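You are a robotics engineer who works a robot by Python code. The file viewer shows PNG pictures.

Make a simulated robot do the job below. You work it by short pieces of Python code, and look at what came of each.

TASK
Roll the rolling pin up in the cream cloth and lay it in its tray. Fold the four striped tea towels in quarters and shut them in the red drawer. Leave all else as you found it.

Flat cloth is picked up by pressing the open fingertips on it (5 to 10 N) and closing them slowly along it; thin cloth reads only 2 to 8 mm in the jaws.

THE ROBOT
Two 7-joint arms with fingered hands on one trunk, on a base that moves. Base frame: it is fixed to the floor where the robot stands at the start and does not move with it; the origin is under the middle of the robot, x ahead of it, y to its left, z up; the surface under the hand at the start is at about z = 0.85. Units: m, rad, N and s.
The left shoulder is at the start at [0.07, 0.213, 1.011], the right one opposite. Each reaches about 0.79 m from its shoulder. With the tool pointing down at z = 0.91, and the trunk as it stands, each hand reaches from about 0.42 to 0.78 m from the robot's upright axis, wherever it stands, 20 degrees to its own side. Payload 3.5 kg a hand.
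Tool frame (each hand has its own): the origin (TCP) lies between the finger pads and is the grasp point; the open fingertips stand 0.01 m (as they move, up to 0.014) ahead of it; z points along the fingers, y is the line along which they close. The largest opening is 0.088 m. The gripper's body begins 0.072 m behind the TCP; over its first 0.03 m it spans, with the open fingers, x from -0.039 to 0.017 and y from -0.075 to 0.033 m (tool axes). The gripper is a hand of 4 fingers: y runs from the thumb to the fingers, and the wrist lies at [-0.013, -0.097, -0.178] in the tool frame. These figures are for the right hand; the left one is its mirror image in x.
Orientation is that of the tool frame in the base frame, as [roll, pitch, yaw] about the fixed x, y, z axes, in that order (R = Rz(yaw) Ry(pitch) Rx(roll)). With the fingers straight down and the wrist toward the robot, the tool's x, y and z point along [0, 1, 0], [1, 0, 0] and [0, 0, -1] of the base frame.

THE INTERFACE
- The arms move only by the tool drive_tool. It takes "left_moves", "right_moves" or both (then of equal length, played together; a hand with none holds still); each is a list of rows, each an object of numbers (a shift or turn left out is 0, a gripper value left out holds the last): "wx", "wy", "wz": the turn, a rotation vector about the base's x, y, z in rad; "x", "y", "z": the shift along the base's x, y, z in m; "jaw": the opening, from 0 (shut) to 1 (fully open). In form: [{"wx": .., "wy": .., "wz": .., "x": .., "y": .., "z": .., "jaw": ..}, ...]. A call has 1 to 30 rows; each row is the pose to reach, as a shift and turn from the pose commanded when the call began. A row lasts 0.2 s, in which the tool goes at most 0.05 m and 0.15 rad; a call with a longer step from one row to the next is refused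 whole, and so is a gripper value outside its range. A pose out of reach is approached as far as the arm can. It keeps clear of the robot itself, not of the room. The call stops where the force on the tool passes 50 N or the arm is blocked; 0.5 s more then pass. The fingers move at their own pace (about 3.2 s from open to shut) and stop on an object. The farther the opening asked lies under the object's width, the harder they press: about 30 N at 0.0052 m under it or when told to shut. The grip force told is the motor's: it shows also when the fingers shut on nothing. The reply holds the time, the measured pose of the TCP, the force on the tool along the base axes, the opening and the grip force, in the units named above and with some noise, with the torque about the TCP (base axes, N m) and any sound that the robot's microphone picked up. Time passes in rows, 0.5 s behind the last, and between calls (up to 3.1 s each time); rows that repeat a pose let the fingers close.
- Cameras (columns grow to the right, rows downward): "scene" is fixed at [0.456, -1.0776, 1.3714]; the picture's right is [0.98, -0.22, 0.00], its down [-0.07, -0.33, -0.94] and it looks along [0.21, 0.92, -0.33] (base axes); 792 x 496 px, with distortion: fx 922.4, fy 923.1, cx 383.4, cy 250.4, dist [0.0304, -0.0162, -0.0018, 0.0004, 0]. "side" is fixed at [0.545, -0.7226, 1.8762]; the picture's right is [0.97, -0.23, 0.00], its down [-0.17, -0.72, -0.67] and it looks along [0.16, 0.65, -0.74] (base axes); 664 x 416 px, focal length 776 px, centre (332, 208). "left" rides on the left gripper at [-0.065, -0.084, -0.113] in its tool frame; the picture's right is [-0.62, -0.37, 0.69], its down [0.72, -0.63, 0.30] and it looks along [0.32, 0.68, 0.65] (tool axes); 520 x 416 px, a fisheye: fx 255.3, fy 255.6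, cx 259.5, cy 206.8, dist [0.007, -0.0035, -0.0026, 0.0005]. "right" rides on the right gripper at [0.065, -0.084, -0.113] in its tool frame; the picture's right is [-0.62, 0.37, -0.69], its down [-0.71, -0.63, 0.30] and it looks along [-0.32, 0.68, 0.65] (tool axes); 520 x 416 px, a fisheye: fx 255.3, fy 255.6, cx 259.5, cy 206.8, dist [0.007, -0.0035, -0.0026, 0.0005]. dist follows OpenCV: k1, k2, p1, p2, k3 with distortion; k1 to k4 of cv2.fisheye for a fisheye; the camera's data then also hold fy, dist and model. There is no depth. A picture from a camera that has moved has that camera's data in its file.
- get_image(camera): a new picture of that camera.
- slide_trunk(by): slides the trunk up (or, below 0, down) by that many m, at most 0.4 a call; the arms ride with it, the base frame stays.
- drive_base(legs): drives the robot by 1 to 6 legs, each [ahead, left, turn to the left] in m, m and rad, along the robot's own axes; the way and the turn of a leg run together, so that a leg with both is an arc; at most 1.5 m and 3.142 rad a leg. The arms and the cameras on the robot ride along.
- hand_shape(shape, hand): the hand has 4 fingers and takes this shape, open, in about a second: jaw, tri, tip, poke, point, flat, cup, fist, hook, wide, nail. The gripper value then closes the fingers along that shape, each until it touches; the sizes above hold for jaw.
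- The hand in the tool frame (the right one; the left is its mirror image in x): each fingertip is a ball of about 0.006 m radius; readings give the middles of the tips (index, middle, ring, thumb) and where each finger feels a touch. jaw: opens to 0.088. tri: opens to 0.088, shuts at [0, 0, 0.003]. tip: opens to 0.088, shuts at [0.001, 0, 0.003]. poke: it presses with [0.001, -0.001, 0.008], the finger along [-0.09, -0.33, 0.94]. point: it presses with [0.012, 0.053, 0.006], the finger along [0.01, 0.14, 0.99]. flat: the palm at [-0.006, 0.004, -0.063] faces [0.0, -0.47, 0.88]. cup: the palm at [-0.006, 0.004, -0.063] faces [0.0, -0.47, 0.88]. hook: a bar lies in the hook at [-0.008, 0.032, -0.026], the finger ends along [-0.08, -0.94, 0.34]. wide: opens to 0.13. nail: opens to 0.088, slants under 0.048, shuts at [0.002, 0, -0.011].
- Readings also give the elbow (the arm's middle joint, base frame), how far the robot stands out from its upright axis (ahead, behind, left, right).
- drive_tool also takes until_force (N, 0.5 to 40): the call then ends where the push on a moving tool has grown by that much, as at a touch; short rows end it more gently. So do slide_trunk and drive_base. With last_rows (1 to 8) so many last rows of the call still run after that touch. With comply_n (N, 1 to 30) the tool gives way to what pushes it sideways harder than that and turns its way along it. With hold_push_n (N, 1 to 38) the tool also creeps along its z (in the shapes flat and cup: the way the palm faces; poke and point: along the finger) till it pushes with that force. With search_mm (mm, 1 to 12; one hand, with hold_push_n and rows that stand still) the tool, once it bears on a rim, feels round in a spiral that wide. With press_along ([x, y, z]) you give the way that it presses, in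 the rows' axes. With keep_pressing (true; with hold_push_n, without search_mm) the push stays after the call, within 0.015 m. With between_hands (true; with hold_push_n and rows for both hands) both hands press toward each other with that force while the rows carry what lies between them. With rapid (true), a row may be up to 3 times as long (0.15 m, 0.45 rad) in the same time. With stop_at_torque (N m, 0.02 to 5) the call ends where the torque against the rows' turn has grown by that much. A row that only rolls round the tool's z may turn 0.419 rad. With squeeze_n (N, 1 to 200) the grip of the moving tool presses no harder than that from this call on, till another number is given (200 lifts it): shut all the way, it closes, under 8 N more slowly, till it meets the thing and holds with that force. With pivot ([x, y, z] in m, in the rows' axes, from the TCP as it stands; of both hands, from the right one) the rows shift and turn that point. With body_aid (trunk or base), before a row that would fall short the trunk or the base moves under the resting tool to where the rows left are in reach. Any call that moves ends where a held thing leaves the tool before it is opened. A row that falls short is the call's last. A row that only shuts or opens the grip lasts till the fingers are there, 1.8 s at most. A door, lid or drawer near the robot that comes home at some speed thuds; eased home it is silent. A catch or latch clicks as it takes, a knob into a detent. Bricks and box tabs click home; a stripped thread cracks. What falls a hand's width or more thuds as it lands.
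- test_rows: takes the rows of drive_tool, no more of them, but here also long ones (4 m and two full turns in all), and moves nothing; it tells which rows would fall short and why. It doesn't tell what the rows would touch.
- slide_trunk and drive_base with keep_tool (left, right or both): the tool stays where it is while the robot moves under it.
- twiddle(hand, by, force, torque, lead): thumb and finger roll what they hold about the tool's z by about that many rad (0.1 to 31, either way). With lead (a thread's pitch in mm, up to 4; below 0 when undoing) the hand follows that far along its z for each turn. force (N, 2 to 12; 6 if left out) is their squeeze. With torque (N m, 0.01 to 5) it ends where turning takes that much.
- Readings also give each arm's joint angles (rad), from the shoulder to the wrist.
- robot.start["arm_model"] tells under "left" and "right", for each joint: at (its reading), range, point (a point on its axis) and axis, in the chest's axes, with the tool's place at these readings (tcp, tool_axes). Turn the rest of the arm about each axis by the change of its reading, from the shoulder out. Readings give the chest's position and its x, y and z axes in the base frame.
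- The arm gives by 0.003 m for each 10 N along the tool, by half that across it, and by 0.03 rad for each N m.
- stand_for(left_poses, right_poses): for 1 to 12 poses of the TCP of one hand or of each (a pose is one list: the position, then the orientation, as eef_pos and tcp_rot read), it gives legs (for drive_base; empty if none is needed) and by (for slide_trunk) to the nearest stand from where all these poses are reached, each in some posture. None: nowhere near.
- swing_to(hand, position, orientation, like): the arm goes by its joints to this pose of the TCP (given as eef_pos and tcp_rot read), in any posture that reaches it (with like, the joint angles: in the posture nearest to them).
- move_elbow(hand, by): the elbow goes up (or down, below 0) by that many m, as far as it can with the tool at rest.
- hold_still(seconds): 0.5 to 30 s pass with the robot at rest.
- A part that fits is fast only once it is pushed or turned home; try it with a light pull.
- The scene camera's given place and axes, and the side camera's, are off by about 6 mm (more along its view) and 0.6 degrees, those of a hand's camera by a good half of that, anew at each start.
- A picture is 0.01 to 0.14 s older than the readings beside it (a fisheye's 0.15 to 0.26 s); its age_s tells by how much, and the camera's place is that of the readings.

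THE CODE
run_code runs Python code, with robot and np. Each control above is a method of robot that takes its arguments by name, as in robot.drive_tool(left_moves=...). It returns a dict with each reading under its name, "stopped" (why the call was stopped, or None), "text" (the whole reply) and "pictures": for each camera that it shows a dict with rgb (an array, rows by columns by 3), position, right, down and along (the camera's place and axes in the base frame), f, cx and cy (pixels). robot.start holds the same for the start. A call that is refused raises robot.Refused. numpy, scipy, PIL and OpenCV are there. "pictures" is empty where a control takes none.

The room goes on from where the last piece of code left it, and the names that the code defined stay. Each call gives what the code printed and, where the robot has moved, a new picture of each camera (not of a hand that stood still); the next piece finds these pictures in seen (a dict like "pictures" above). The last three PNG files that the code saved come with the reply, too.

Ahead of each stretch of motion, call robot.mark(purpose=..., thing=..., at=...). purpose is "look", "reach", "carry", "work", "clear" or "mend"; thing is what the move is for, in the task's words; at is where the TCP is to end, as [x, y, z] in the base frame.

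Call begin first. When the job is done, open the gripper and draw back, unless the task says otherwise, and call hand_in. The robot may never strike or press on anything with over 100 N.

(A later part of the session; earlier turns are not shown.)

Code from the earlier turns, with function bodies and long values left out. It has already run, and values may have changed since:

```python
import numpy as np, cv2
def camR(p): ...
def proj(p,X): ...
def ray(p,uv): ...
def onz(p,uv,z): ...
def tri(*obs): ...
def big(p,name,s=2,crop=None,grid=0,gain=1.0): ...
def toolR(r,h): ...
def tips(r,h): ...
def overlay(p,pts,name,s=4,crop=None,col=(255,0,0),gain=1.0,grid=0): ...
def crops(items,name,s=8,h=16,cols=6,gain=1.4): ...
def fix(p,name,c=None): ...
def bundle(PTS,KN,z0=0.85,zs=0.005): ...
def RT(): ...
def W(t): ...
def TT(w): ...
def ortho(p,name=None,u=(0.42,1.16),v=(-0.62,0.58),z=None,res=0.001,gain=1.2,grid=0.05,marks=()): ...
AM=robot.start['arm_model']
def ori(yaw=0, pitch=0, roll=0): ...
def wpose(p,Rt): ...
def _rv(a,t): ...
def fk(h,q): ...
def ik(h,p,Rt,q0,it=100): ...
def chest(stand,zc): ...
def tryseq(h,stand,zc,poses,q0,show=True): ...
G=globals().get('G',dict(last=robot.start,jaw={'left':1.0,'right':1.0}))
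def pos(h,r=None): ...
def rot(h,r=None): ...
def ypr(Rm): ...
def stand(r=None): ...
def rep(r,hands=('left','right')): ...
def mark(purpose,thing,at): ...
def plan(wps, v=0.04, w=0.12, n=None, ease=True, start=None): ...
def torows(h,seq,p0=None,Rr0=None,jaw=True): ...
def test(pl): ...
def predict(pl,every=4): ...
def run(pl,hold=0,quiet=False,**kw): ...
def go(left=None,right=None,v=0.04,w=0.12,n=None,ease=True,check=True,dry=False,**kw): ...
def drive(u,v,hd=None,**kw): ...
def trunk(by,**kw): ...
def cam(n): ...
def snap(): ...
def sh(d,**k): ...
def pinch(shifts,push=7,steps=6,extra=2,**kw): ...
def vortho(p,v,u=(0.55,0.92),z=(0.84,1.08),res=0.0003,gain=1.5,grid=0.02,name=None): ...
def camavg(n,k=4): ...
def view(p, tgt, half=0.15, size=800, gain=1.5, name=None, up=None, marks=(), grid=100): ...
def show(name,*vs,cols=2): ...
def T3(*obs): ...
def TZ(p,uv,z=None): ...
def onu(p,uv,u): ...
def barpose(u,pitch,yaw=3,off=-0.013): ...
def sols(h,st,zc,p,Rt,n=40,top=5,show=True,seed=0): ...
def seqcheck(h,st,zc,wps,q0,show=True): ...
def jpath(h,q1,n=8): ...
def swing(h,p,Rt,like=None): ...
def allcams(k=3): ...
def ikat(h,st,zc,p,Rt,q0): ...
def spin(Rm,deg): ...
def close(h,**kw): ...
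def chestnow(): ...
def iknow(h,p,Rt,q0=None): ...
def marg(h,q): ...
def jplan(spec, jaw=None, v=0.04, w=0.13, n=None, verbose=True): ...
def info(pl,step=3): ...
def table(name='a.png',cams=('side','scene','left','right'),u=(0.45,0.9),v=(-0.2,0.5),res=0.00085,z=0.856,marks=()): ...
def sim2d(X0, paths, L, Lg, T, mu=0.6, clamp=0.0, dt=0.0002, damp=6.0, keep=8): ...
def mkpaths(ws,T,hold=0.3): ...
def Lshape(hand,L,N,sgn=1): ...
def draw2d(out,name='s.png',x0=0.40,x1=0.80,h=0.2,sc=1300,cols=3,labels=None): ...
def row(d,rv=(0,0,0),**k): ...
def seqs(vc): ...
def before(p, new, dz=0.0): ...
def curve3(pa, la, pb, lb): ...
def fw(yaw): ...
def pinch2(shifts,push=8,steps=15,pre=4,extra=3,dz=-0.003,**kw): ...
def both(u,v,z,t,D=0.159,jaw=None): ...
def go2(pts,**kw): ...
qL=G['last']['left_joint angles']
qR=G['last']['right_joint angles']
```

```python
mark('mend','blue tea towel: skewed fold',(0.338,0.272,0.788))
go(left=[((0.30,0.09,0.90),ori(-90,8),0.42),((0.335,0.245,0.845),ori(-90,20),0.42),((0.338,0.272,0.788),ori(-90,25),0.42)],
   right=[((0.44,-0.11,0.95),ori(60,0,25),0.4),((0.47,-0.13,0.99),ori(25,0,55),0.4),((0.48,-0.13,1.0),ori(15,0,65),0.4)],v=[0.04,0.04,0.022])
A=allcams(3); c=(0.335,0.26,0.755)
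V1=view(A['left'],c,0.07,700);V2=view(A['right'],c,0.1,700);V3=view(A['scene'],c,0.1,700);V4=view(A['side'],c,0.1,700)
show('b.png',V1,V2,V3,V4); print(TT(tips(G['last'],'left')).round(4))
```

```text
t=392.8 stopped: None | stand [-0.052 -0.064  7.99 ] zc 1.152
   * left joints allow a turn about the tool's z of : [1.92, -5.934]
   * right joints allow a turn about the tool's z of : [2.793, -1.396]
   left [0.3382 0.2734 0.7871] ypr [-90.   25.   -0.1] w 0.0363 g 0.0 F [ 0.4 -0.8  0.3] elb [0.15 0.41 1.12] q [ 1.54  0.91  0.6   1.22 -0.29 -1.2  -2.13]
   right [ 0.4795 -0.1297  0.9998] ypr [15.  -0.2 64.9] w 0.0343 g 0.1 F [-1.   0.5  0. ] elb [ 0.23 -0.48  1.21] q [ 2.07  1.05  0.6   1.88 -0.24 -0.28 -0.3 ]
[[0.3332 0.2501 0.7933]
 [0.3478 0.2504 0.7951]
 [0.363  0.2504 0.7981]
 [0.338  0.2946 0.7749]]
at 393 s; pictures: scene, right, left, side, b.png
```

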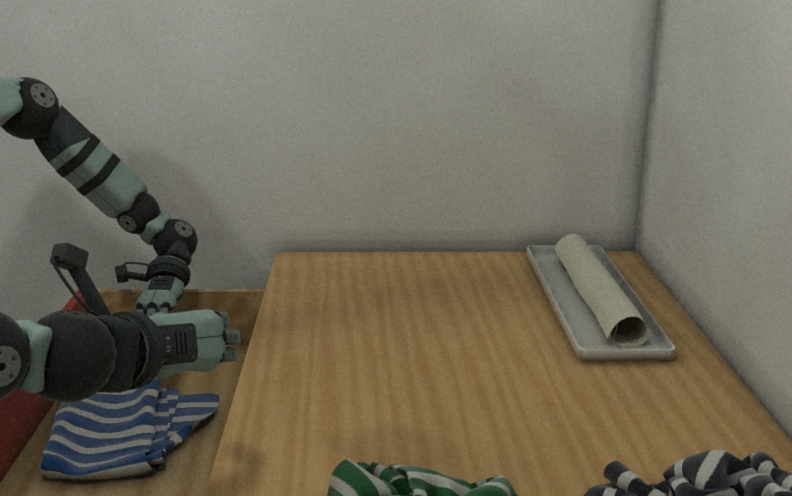

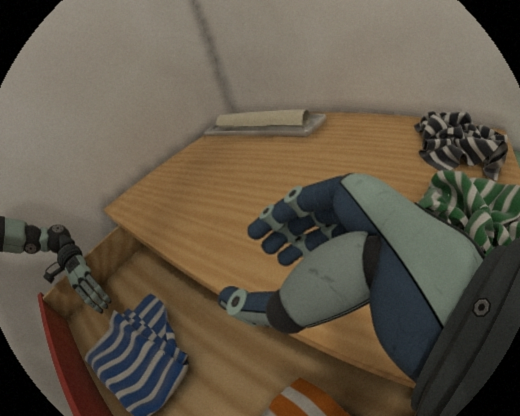

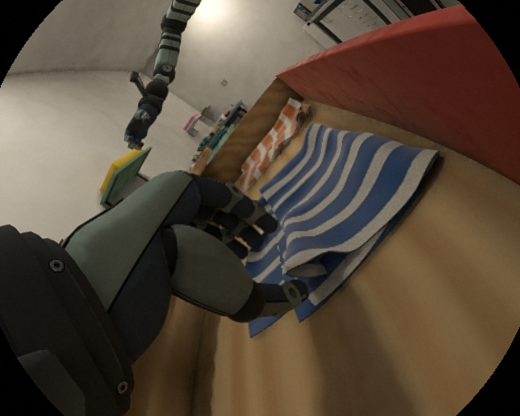

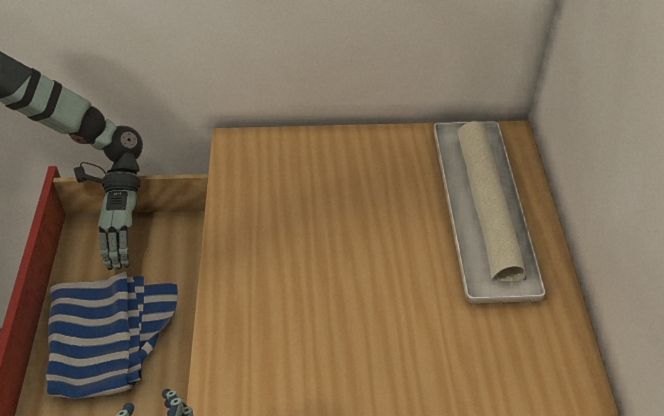

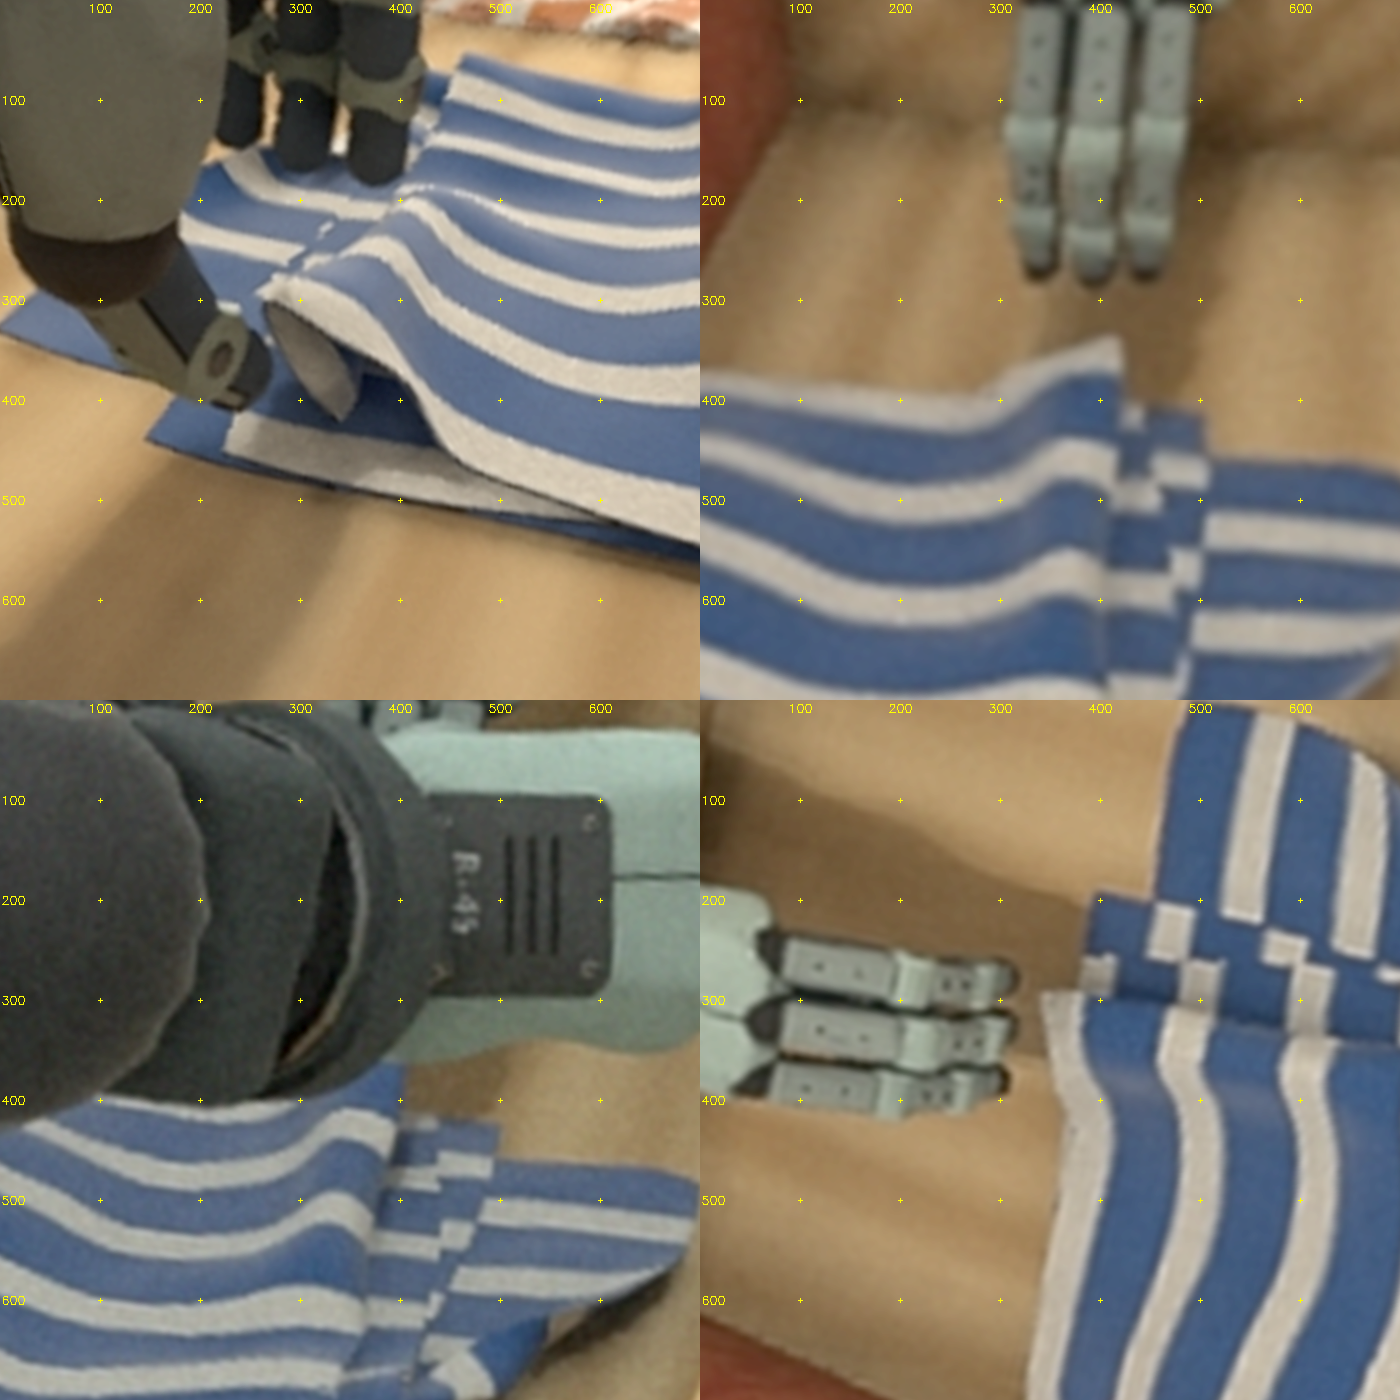

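```python
print('apex',T3((V1,(262,290)),(V2,(417,336)),(V4,(342,291))))
print('L3',T3((V1,(147,438)),(V2,(498,415)),(V4,(392,192))))
print('L2',T3((V1,(226,446)),(V4,(383,256))))
for z in (0.733,0.738,0.743): print('corner',z,TZ(V1,(343,420),z),TZ(V1,(358,375),z))
hem=[(262,290),(300,312),(350,345),(390,372),(415,405),(435,440),(460,465),(520,490),(600,520),(690,542)]
curve3(V1,hem,V4,[(342,291),(350,330),(360,370),(368,420),(360,470),(350,540),(340,620),(328,699)])
Vz=view(A['left'],(0.335,0.262,0.748),0.035,700,gain=2.2); show('b.png',Vz)
```

```text
apex (array([0.3541, 0.2594, 0.7637]), [0.0005, 0.0009, 0.0011])
L3 (array([0.3769, 0.2745, 0.7285]), [0.0006, 0.0018, 0.0017])
L2 (array([0.358 , 0.2726, 0.7317]), [0.0001, 0.0001])
corner 0.733 [0.3384 0.2559 0.733 ] [0.3421 0.2391 0.733 ]
corner 0.738 [0.3358 0.2616 0.738 ] [0.3393 0.2455 0.738 ]
corner 0.743 [0.3332 0.2674 0.743 ] [0.3366 0.2519 0.743 ]
(262, 290) [342. 291.] [0.3537 0.2599 0.7643] [0.0006, 0.0006]
(300, 312) [347. 313.] [0.3463 0.2593 0.7606] [0.0001, 0.0001]
(350, 345) [355. 350.] [0.3356 0.2582 0.7548] [0.0001, 0.0001]
(390, 372) [361. 376.] [0.3272 0.2577 0.7502] [0.0001, 0.0001]
(415, 405) [364. 395.] [0.3209 0.2593 0.745 ] [0.0, 0.0]
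(435, 440) [366. 409.] [0.3154 0.2617 0.7395] [0.0001, 0.0001]
(460, 465) [367. 425.] [0.3096 0.2629 0.7359] [0.0, 0.0]
(520, 490) [361. 466.] [0.2969 0.2634 0.7344] [0.0001, 0.0001]
(600, 520) [353. 516.] [0.2812 0.2636 0.7328] [0.0001, 0.0001]
(690, 542) [346. 571.] [0.2647 0.2624 0.7326] [0.0001, 0.0001]
at 393 s; pictures: b.png
```

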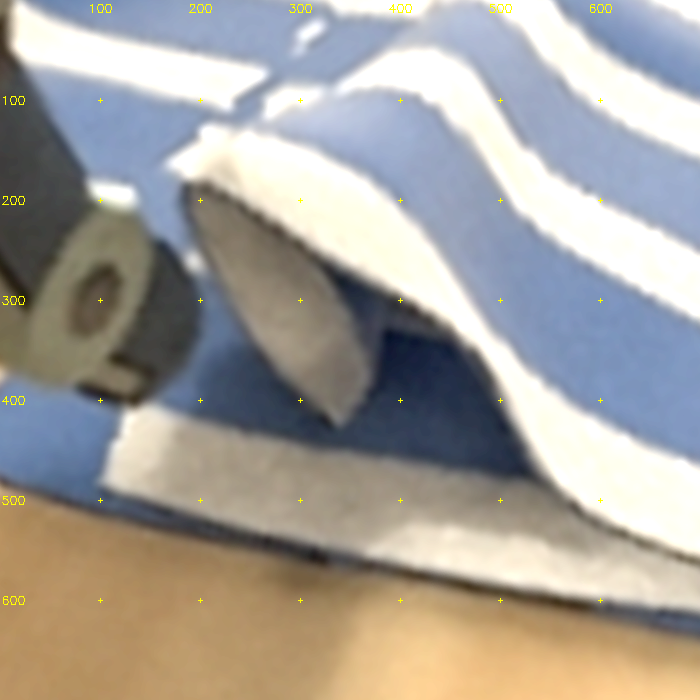

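```python
def tcp4thumb(t,Rm,j): return np.array(t)-Rm@np.array([0,-(0.0065+0.0435*j),0.003])
Rs=ori(-90,27,10); print(Rs[:,2].round(2))
p=tcp4thumb((0.331,0.274,0.7425),Rs,0.48); print(p, 'wrist',(p+Rs@np.array([0.013,-0.097,-0.178])).round(3),'cam',(p+Rs@np.array([-0.065,-0.084,-0.113])).round(3))
mark('mend','blue tea towel: skewed fold',p)
go(left=[(p+[0,0.008,0.012],Rs,0.48),(p,Rs,0.48)],v=0.012,until_force=4)
A=allcams(3); c=(0.335,0.262,0.75)
print(TT(tips(G['last'],'left')).round(4))
V1=view(A['left'],c,0.05,700,gain=2);V2=view(A['right'],c,0.07,700)
show('b.png',V1,V2)
```

```text
[ 0.17 -0.45 -0.88]
[0.33047906 0.25094552 0.75756267] wrist [0.312 0.418 0.872] cam [0.247 0.371 0.809]
t=394.8 stopped: None | stand [-0.052 -0.064  7.99 ] zc 1.152
   * left joints allow a turn about the tool's z of : [1.745, -6.283]
   left [0.3301 0.2507 0.7579] ypr [-89.9  27.    9.9] w 0.0419 g 0.0 F [-0.4 -0.3  0.5] elb [0.13 0.42 1.1 ] q [ 1.43  0.96  0.63  1.32 -0.42 -1.   -2.23]
[[0.3257 0.2251 0.767 ]
 [0.3392 0.2265 0.7694]
 [0.3529 0.2287 0.7741]
 [0.3308 0.2755 0.7435]]
at 395 s; pictures: scene, left, side, b.png
```

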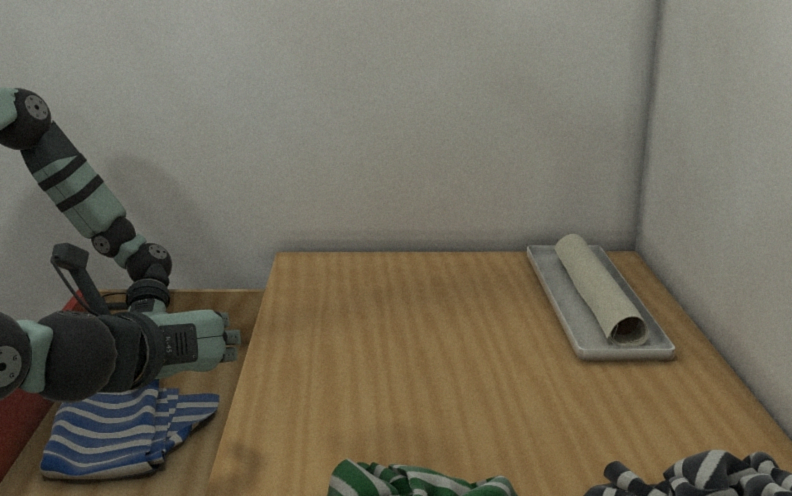

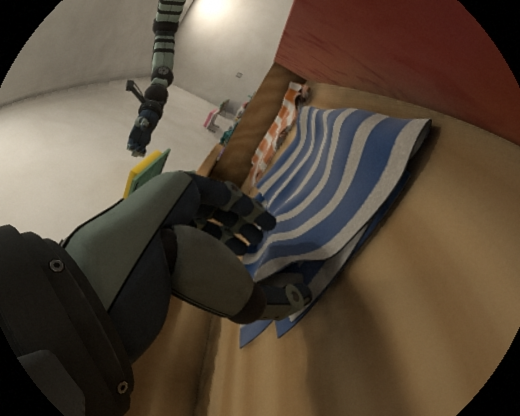

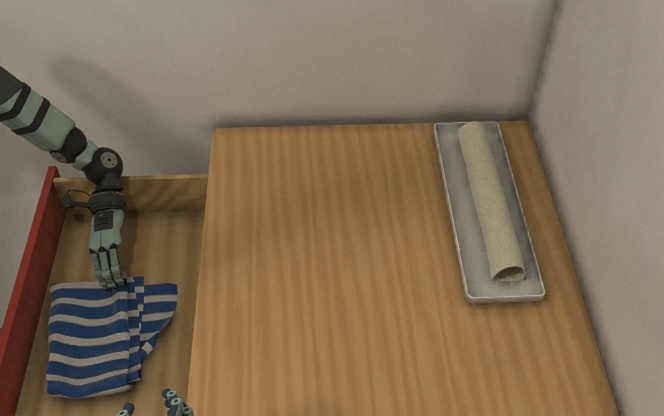

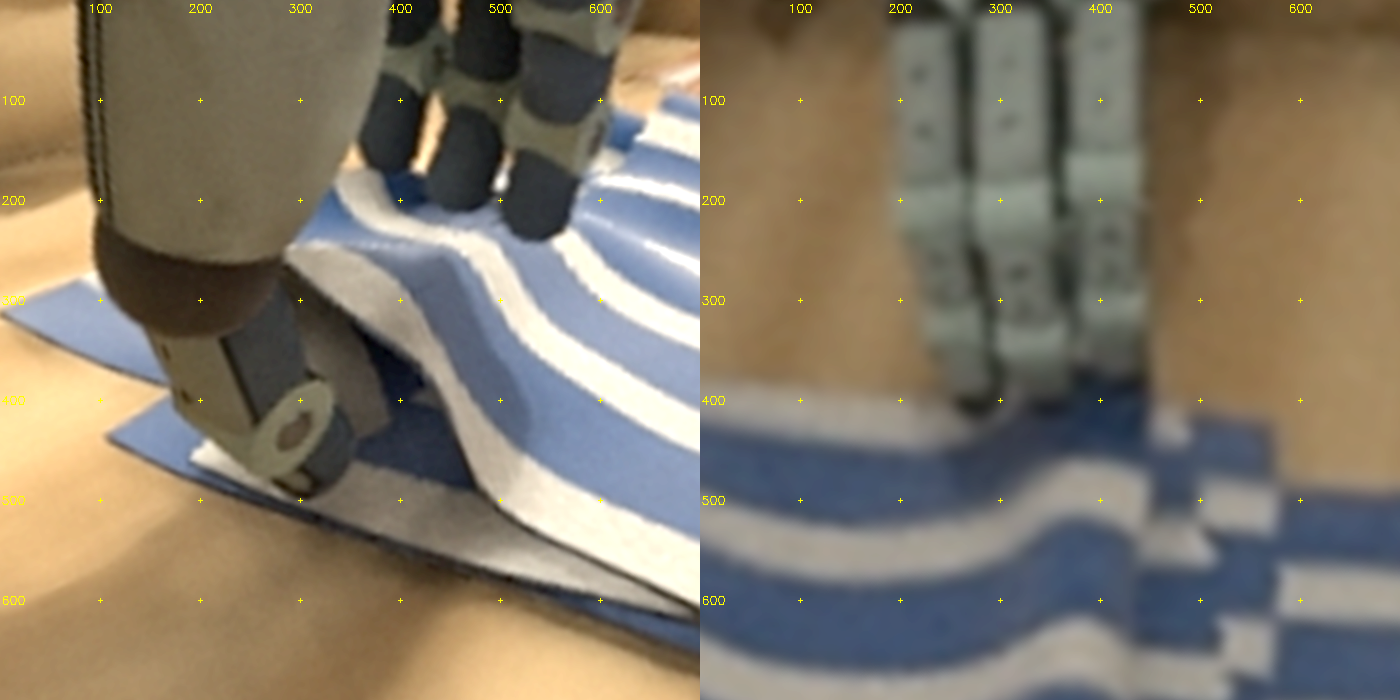

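```python
mk=[(0.331,0.2755,0.7435),(0.331,0.26,0.7425),(0.331,0.245,0.7425),(0.3541,0.2594,0.7637),(0.337,0.259,0.736),(0.3272,0.2577,0.7502),(0.3096,0.2629,0.7359),(0.3376,0.246,0.741)]
V1=view(A['left'],c,0.035,800,gain=2.3,marks=mk); show('b.png',V1)
```

```text
at 395 s; pictures: b.png
```

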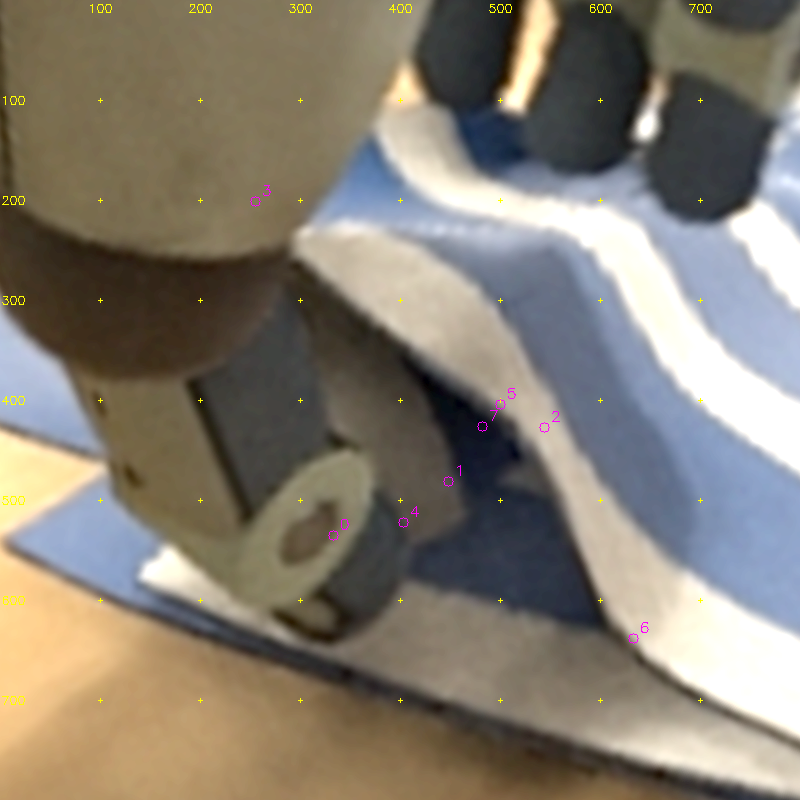

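```python
wp=[((0.3305,0.262,0.7418),0.42),((0.331,0.252,0.7425),0.34),((0.333,0.243,0.7445),0.28)]
mark('mend','blue tea towel: skewed fold',tcp4thumb(wp[-1][0],Rs,wp[-1][1]))
go(left=[(tcp4thumb(t,Rs,j),Rs,j) for t,j in wp],v=0.005,hold=1)
A=allcams(3); c=(0.338,0.255,0.75)
print(TT(tips(G['last'],'left')).round(4))
V1=view(A['left'],c,0.05,700,gain=2);V2=view(A['right'],c,0.07,700);V4=view(A['side'],c,0.07,700);V3=view(A['scene'],c,0.07,700)
show('b.png',V1,V2,V3,V4)
```

```text
t=396.4 stopped: None | stand [-0.052 -0.064  7.99 ] zc 1.152
   * left joints allow a turn about the tool's z of : [1.745, -6.283]
   left [0.332  0.2275 0.7556] ypr [-90.1  27.1  10.4] w 0.0231 g 0.0 F [-0.  -0.4  0.2] elb [0.14 0.41 1.1 ] q [ 1.44  0.94  0.62  1.38 -0.42 -0.93 -2.24]
[[0.3275 0.2099 0.7593]
 [0.3429 0.2103 0.7625]
 [0.3548 0.2138 0.7673]
 [0.3326 0.242  0.7464]]
at 397 s; pictures: scene, left, side, b.png
```

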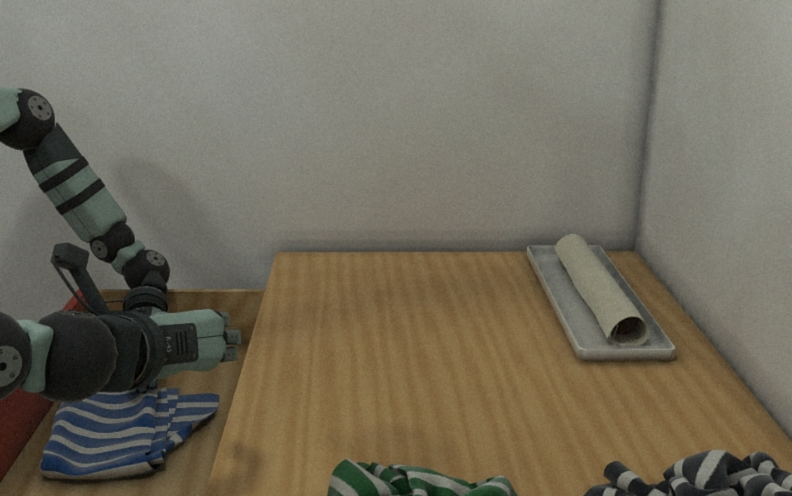

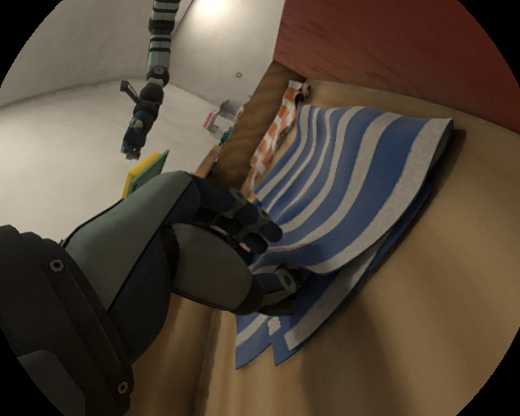

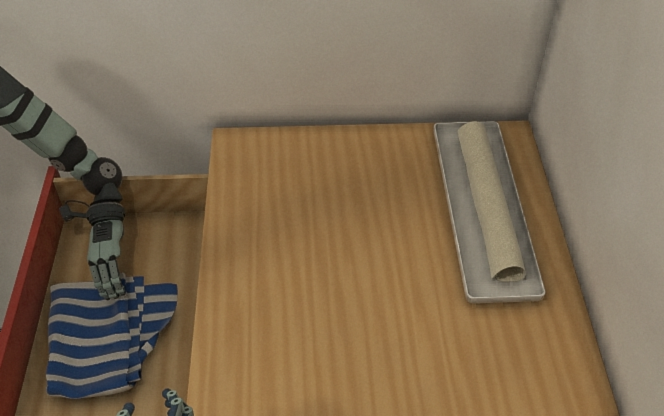

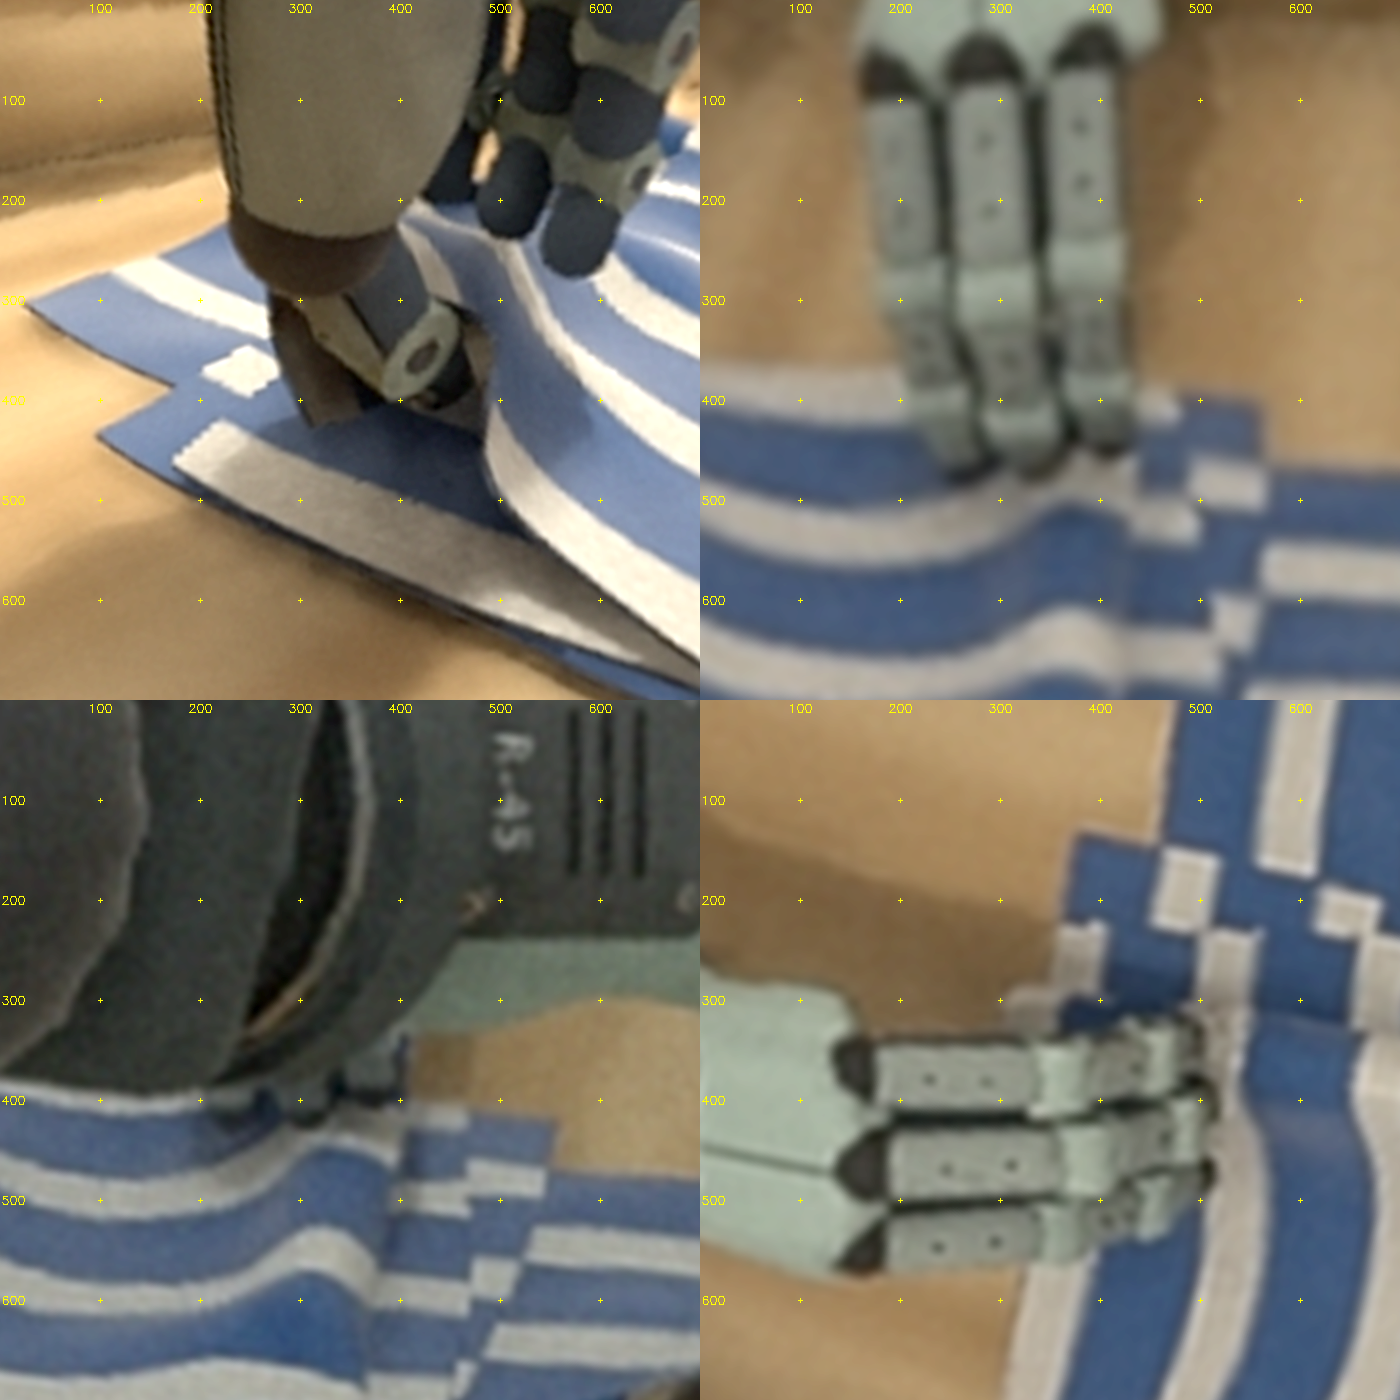

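```python
wp=[((0.344,0.239,0.7455),0.27),((0.356,0.237,0.748),0.25)]
mark('mend','blue tea towel: skewed fold',tcp4thumb(wp[-1][0],Rs,wp[-1][1]))
go(left=[(tcp4thumb(t,Rs,j),Rs,j) for t,j in wp],v=0.005,hold=1)
A=allcams(3); c=(0.355,0.25,0.75)
print(TT(tips(G['last'],'left')).round(4))
V1=view(A['left'],c,0.05,700,gain=2);V2=view(A['right'],c,0.07,700);V4=view(A['side'],c,0.07,700);V3=view(A['scene'],c,0.07,700)
show('b.png',V1,V2,V3,V4)
```

```text
t=398.0 stopped: None | stand [-0.052 -0.064  7.99 ] zc 1.152
   * left joints allow a turn about the tool's z of : [1.92, -6.283]
   left [0.3558 0.2228 0.7582] ypr [-89.9  27.1   9.7] w 0.0224 g 0.1 F [-0.2 -0.6  0.3] elb [0.15 0.4  1.1 ] q [ 1.41  0.89  0.67  1.3  -0.42 -0.96 -2.18]
[[0.3513 0.2054 0.761 ]
 [0.367  0.2059 0.7644]
 [0.3787 0.2093 0.7691]
 [0.3562 0.2373 0.749 ]]
at 398 s; pictures: scene, left, side, b.png
```

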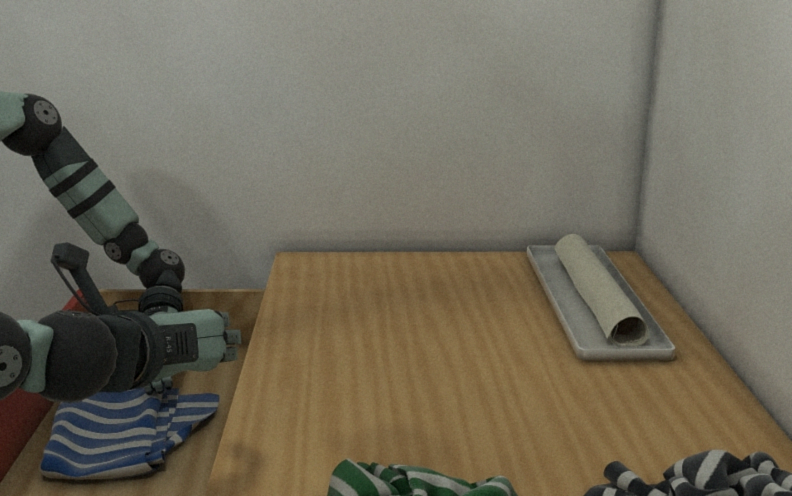

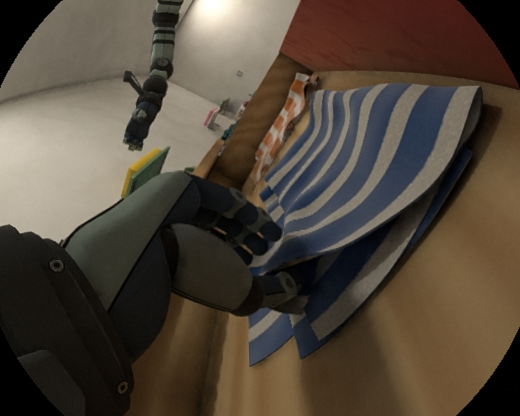

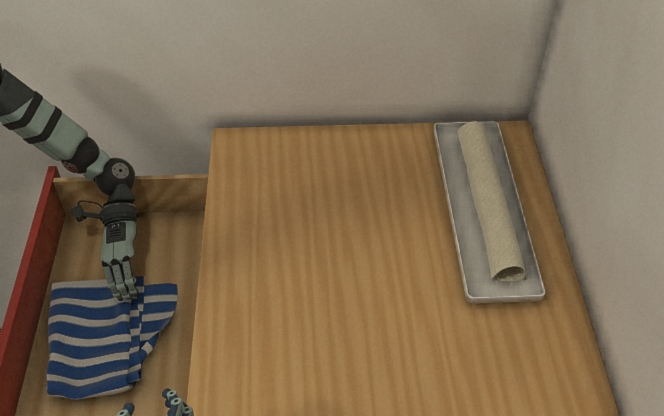

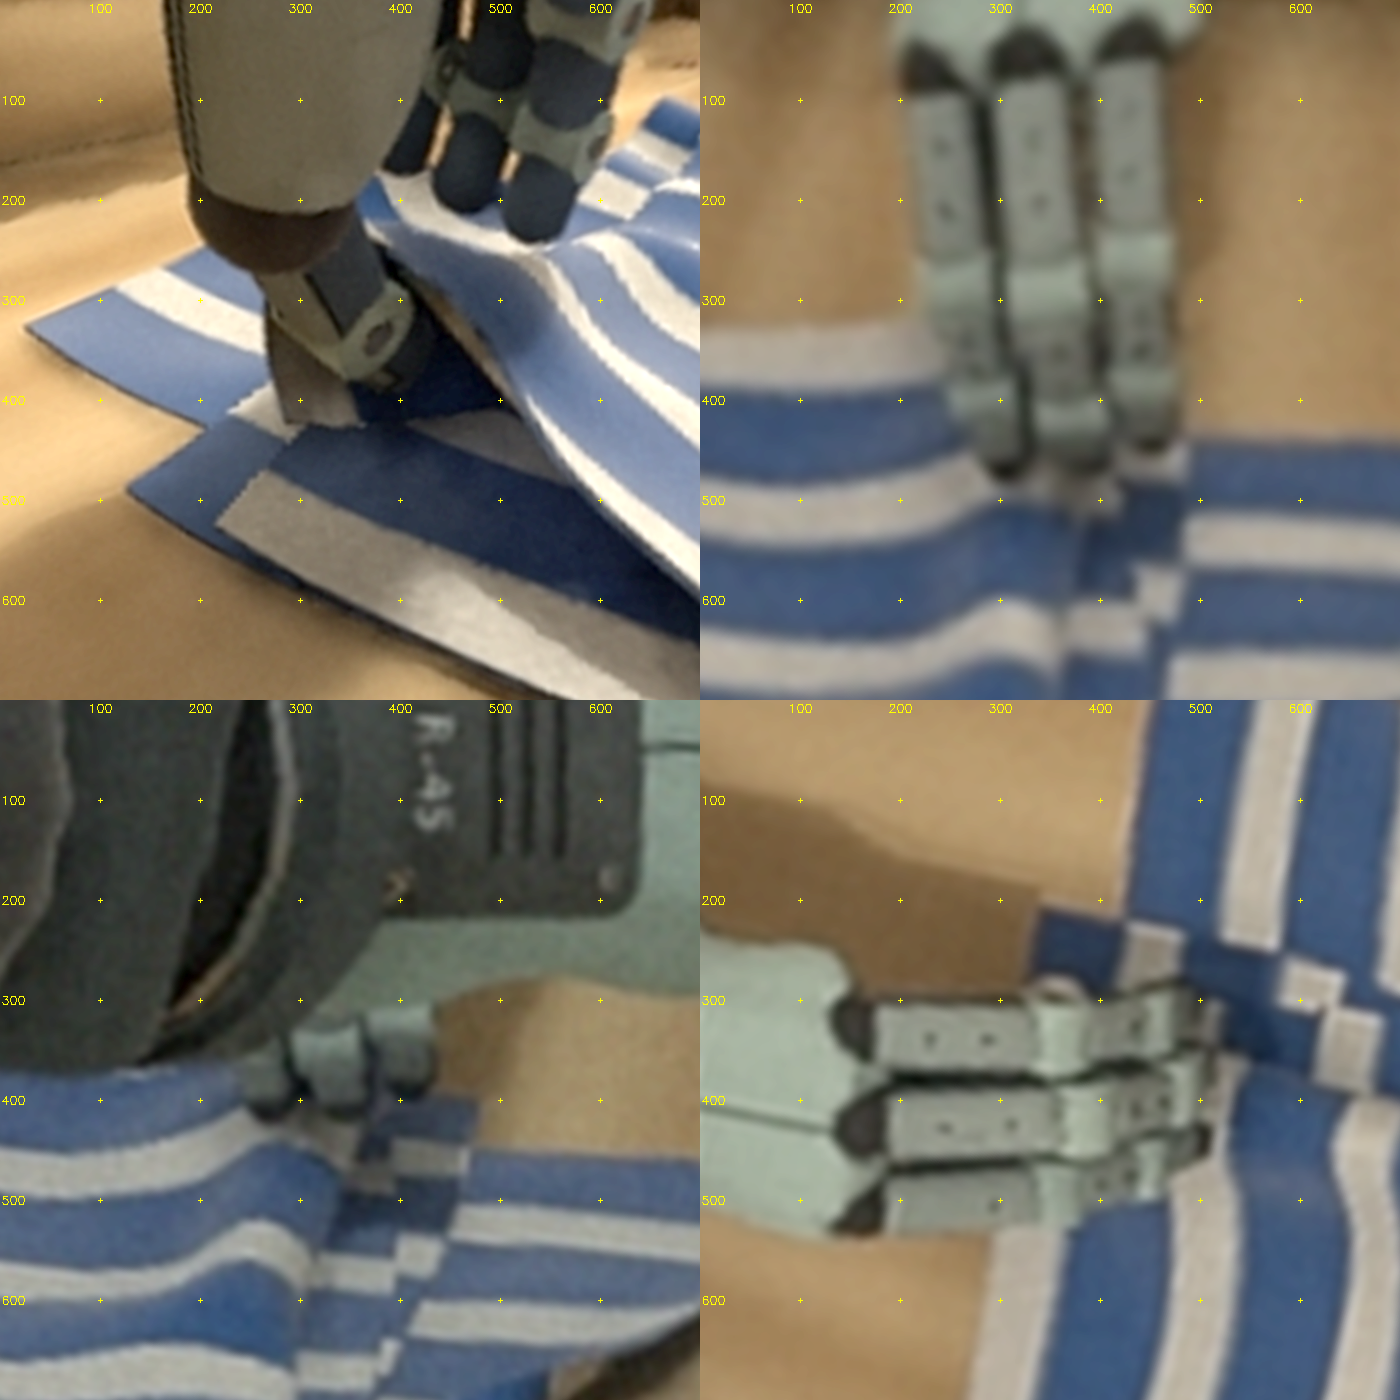

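```python
A['left']=camavg('left',8)
t=TT(tips(G['last'],'left'))
V1=view(A['left'],(0.354,0.232,0.753),0.028,900,gain=2.6,marks=[t[0],t[1],t[3],pos('left')]); show('b.png',V1)
```

```text
at 398 s; pictures: b.png
```

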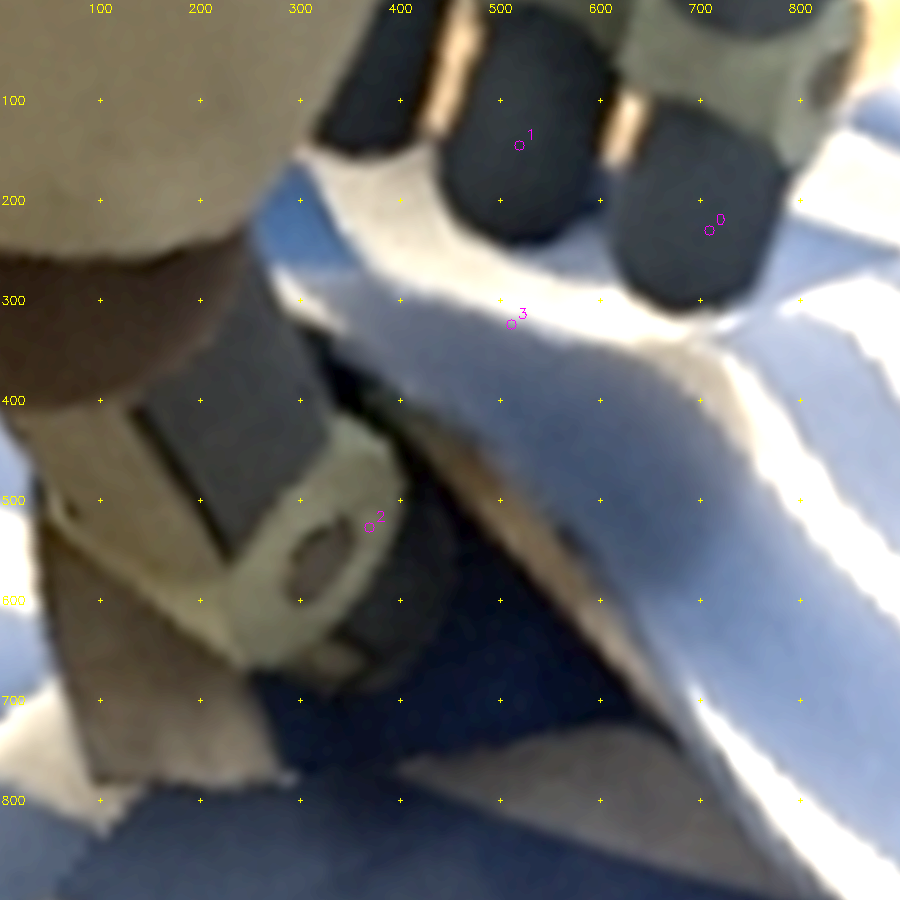

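```python
wp=[((0.358,0.233,0.7485),0.12),((0.359,0.231,0.7495),0.0)]
mark('mend','blue tea towel: skewed fold',tcp4thumb(wp[-1][0],Rs,wp[-1][1]))
go(left=[(tcp4thumb(t,Rs,j),Rs,j) for t,j in wp],n=6,hold=3)
p=pos('left')
go(left=[(p+[-0.002,0.004,0.045],ori(-88,27,6),0.0)],v=0.012)
A=allcams(3); c=pos('left')
V1=view(A['left'],c,0.05,700,gain=2);V2=view(A['right'],c,0.09,700);V4=view(A['side'],c,0.09,700);V3=view(A['scene'],c,0.09,700)
show('b.png',V1,V2,V3,V4)
```

```text
t=400.8 stopped: None | stand [-0.052 -0.064  7.99 ] zc 1.152
   * left_mean force : [-0.54, -0.57, 0.12]
   * right_mean force : [-1.15, 0.67, -0.2]
   * left joints allow a turn about the tool's z of : [1.92, -6.283]
   left [0.3591 0.2259 0.7561] ypr [-89.9  27.    9.8] w 0.0 g 30.6 F [-0.4 -0.7  0.2] elb [0.15 0.4  1.09] q [ 1.39  0.88  0.69  1.27 -0.43 -0.98 -2.17]
t=402.2 stopped: None | stand [-0.052 -0.064  7.99 ] zc 1.152
   * left joints allow a turn about the tool's z of : [1.92, -6.109]
   left [0.3569 0.2307 0.8007] ypr [-88.   26.8   6.4] w 0.0 g 30.1 F [-0.3 -0.8  0.1] elb [0.14 0.42 1.13] q [ 1.58  0.95  0.64  1.41 -0.28 -0.99 -2.16]
at 402 s; pictures: scene, left, side, b.png
```

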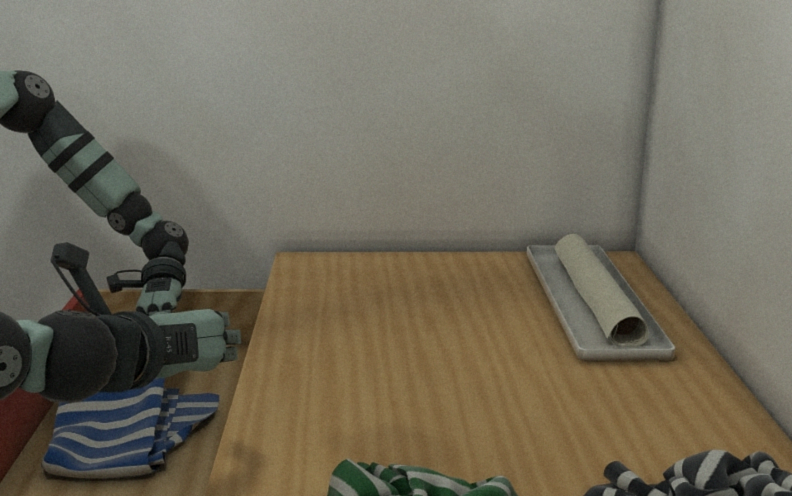

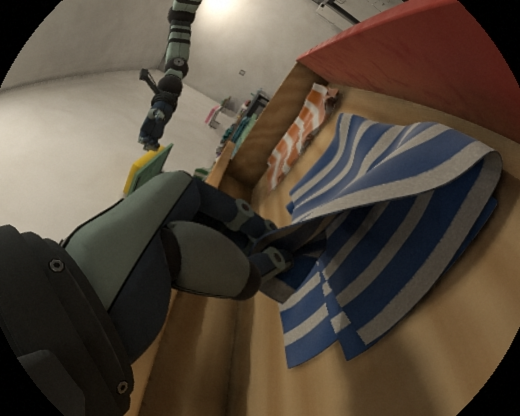

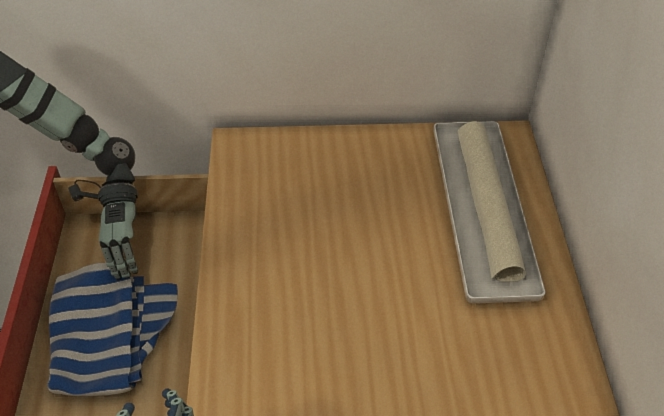

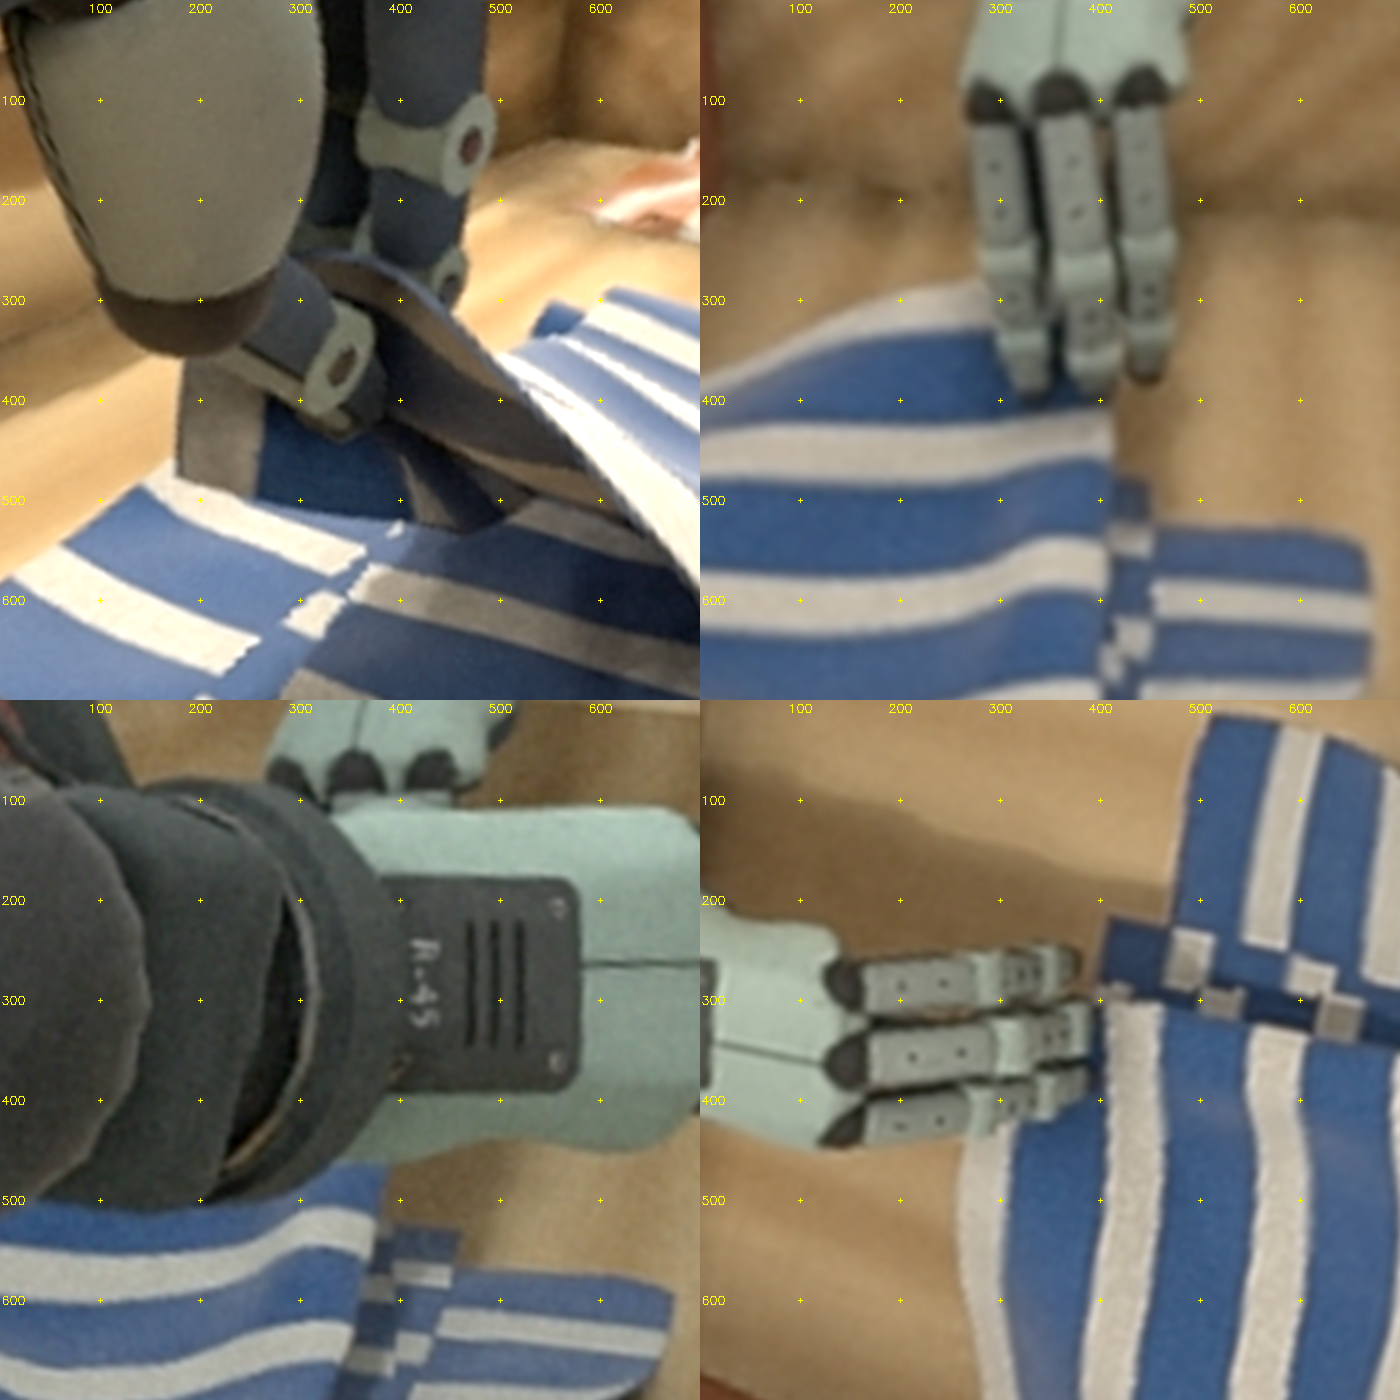

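```python
wl=[((0.365,0.205,0.92),ori(-62,22,0),0.0),((0.43,0.165,1.09),ori(-25,27,0),0.0),((0.52,0.13,1.25),ori(-5,35,0),0.0),((0.59,0.11,1.33),ori(0,38,8),0.0)]
pl=go(left=wl,v=0.035,dry=True)
```

```text
19 rows ['every row is in reach']
  predict left max err 0.0002 elbow max v 0.451 end [0.15 0.21 1.39] q [ 2.58  0.18  0.96  1.26  0.83  0.09 -0.55]
at 402 s; pictures: scene, side
```

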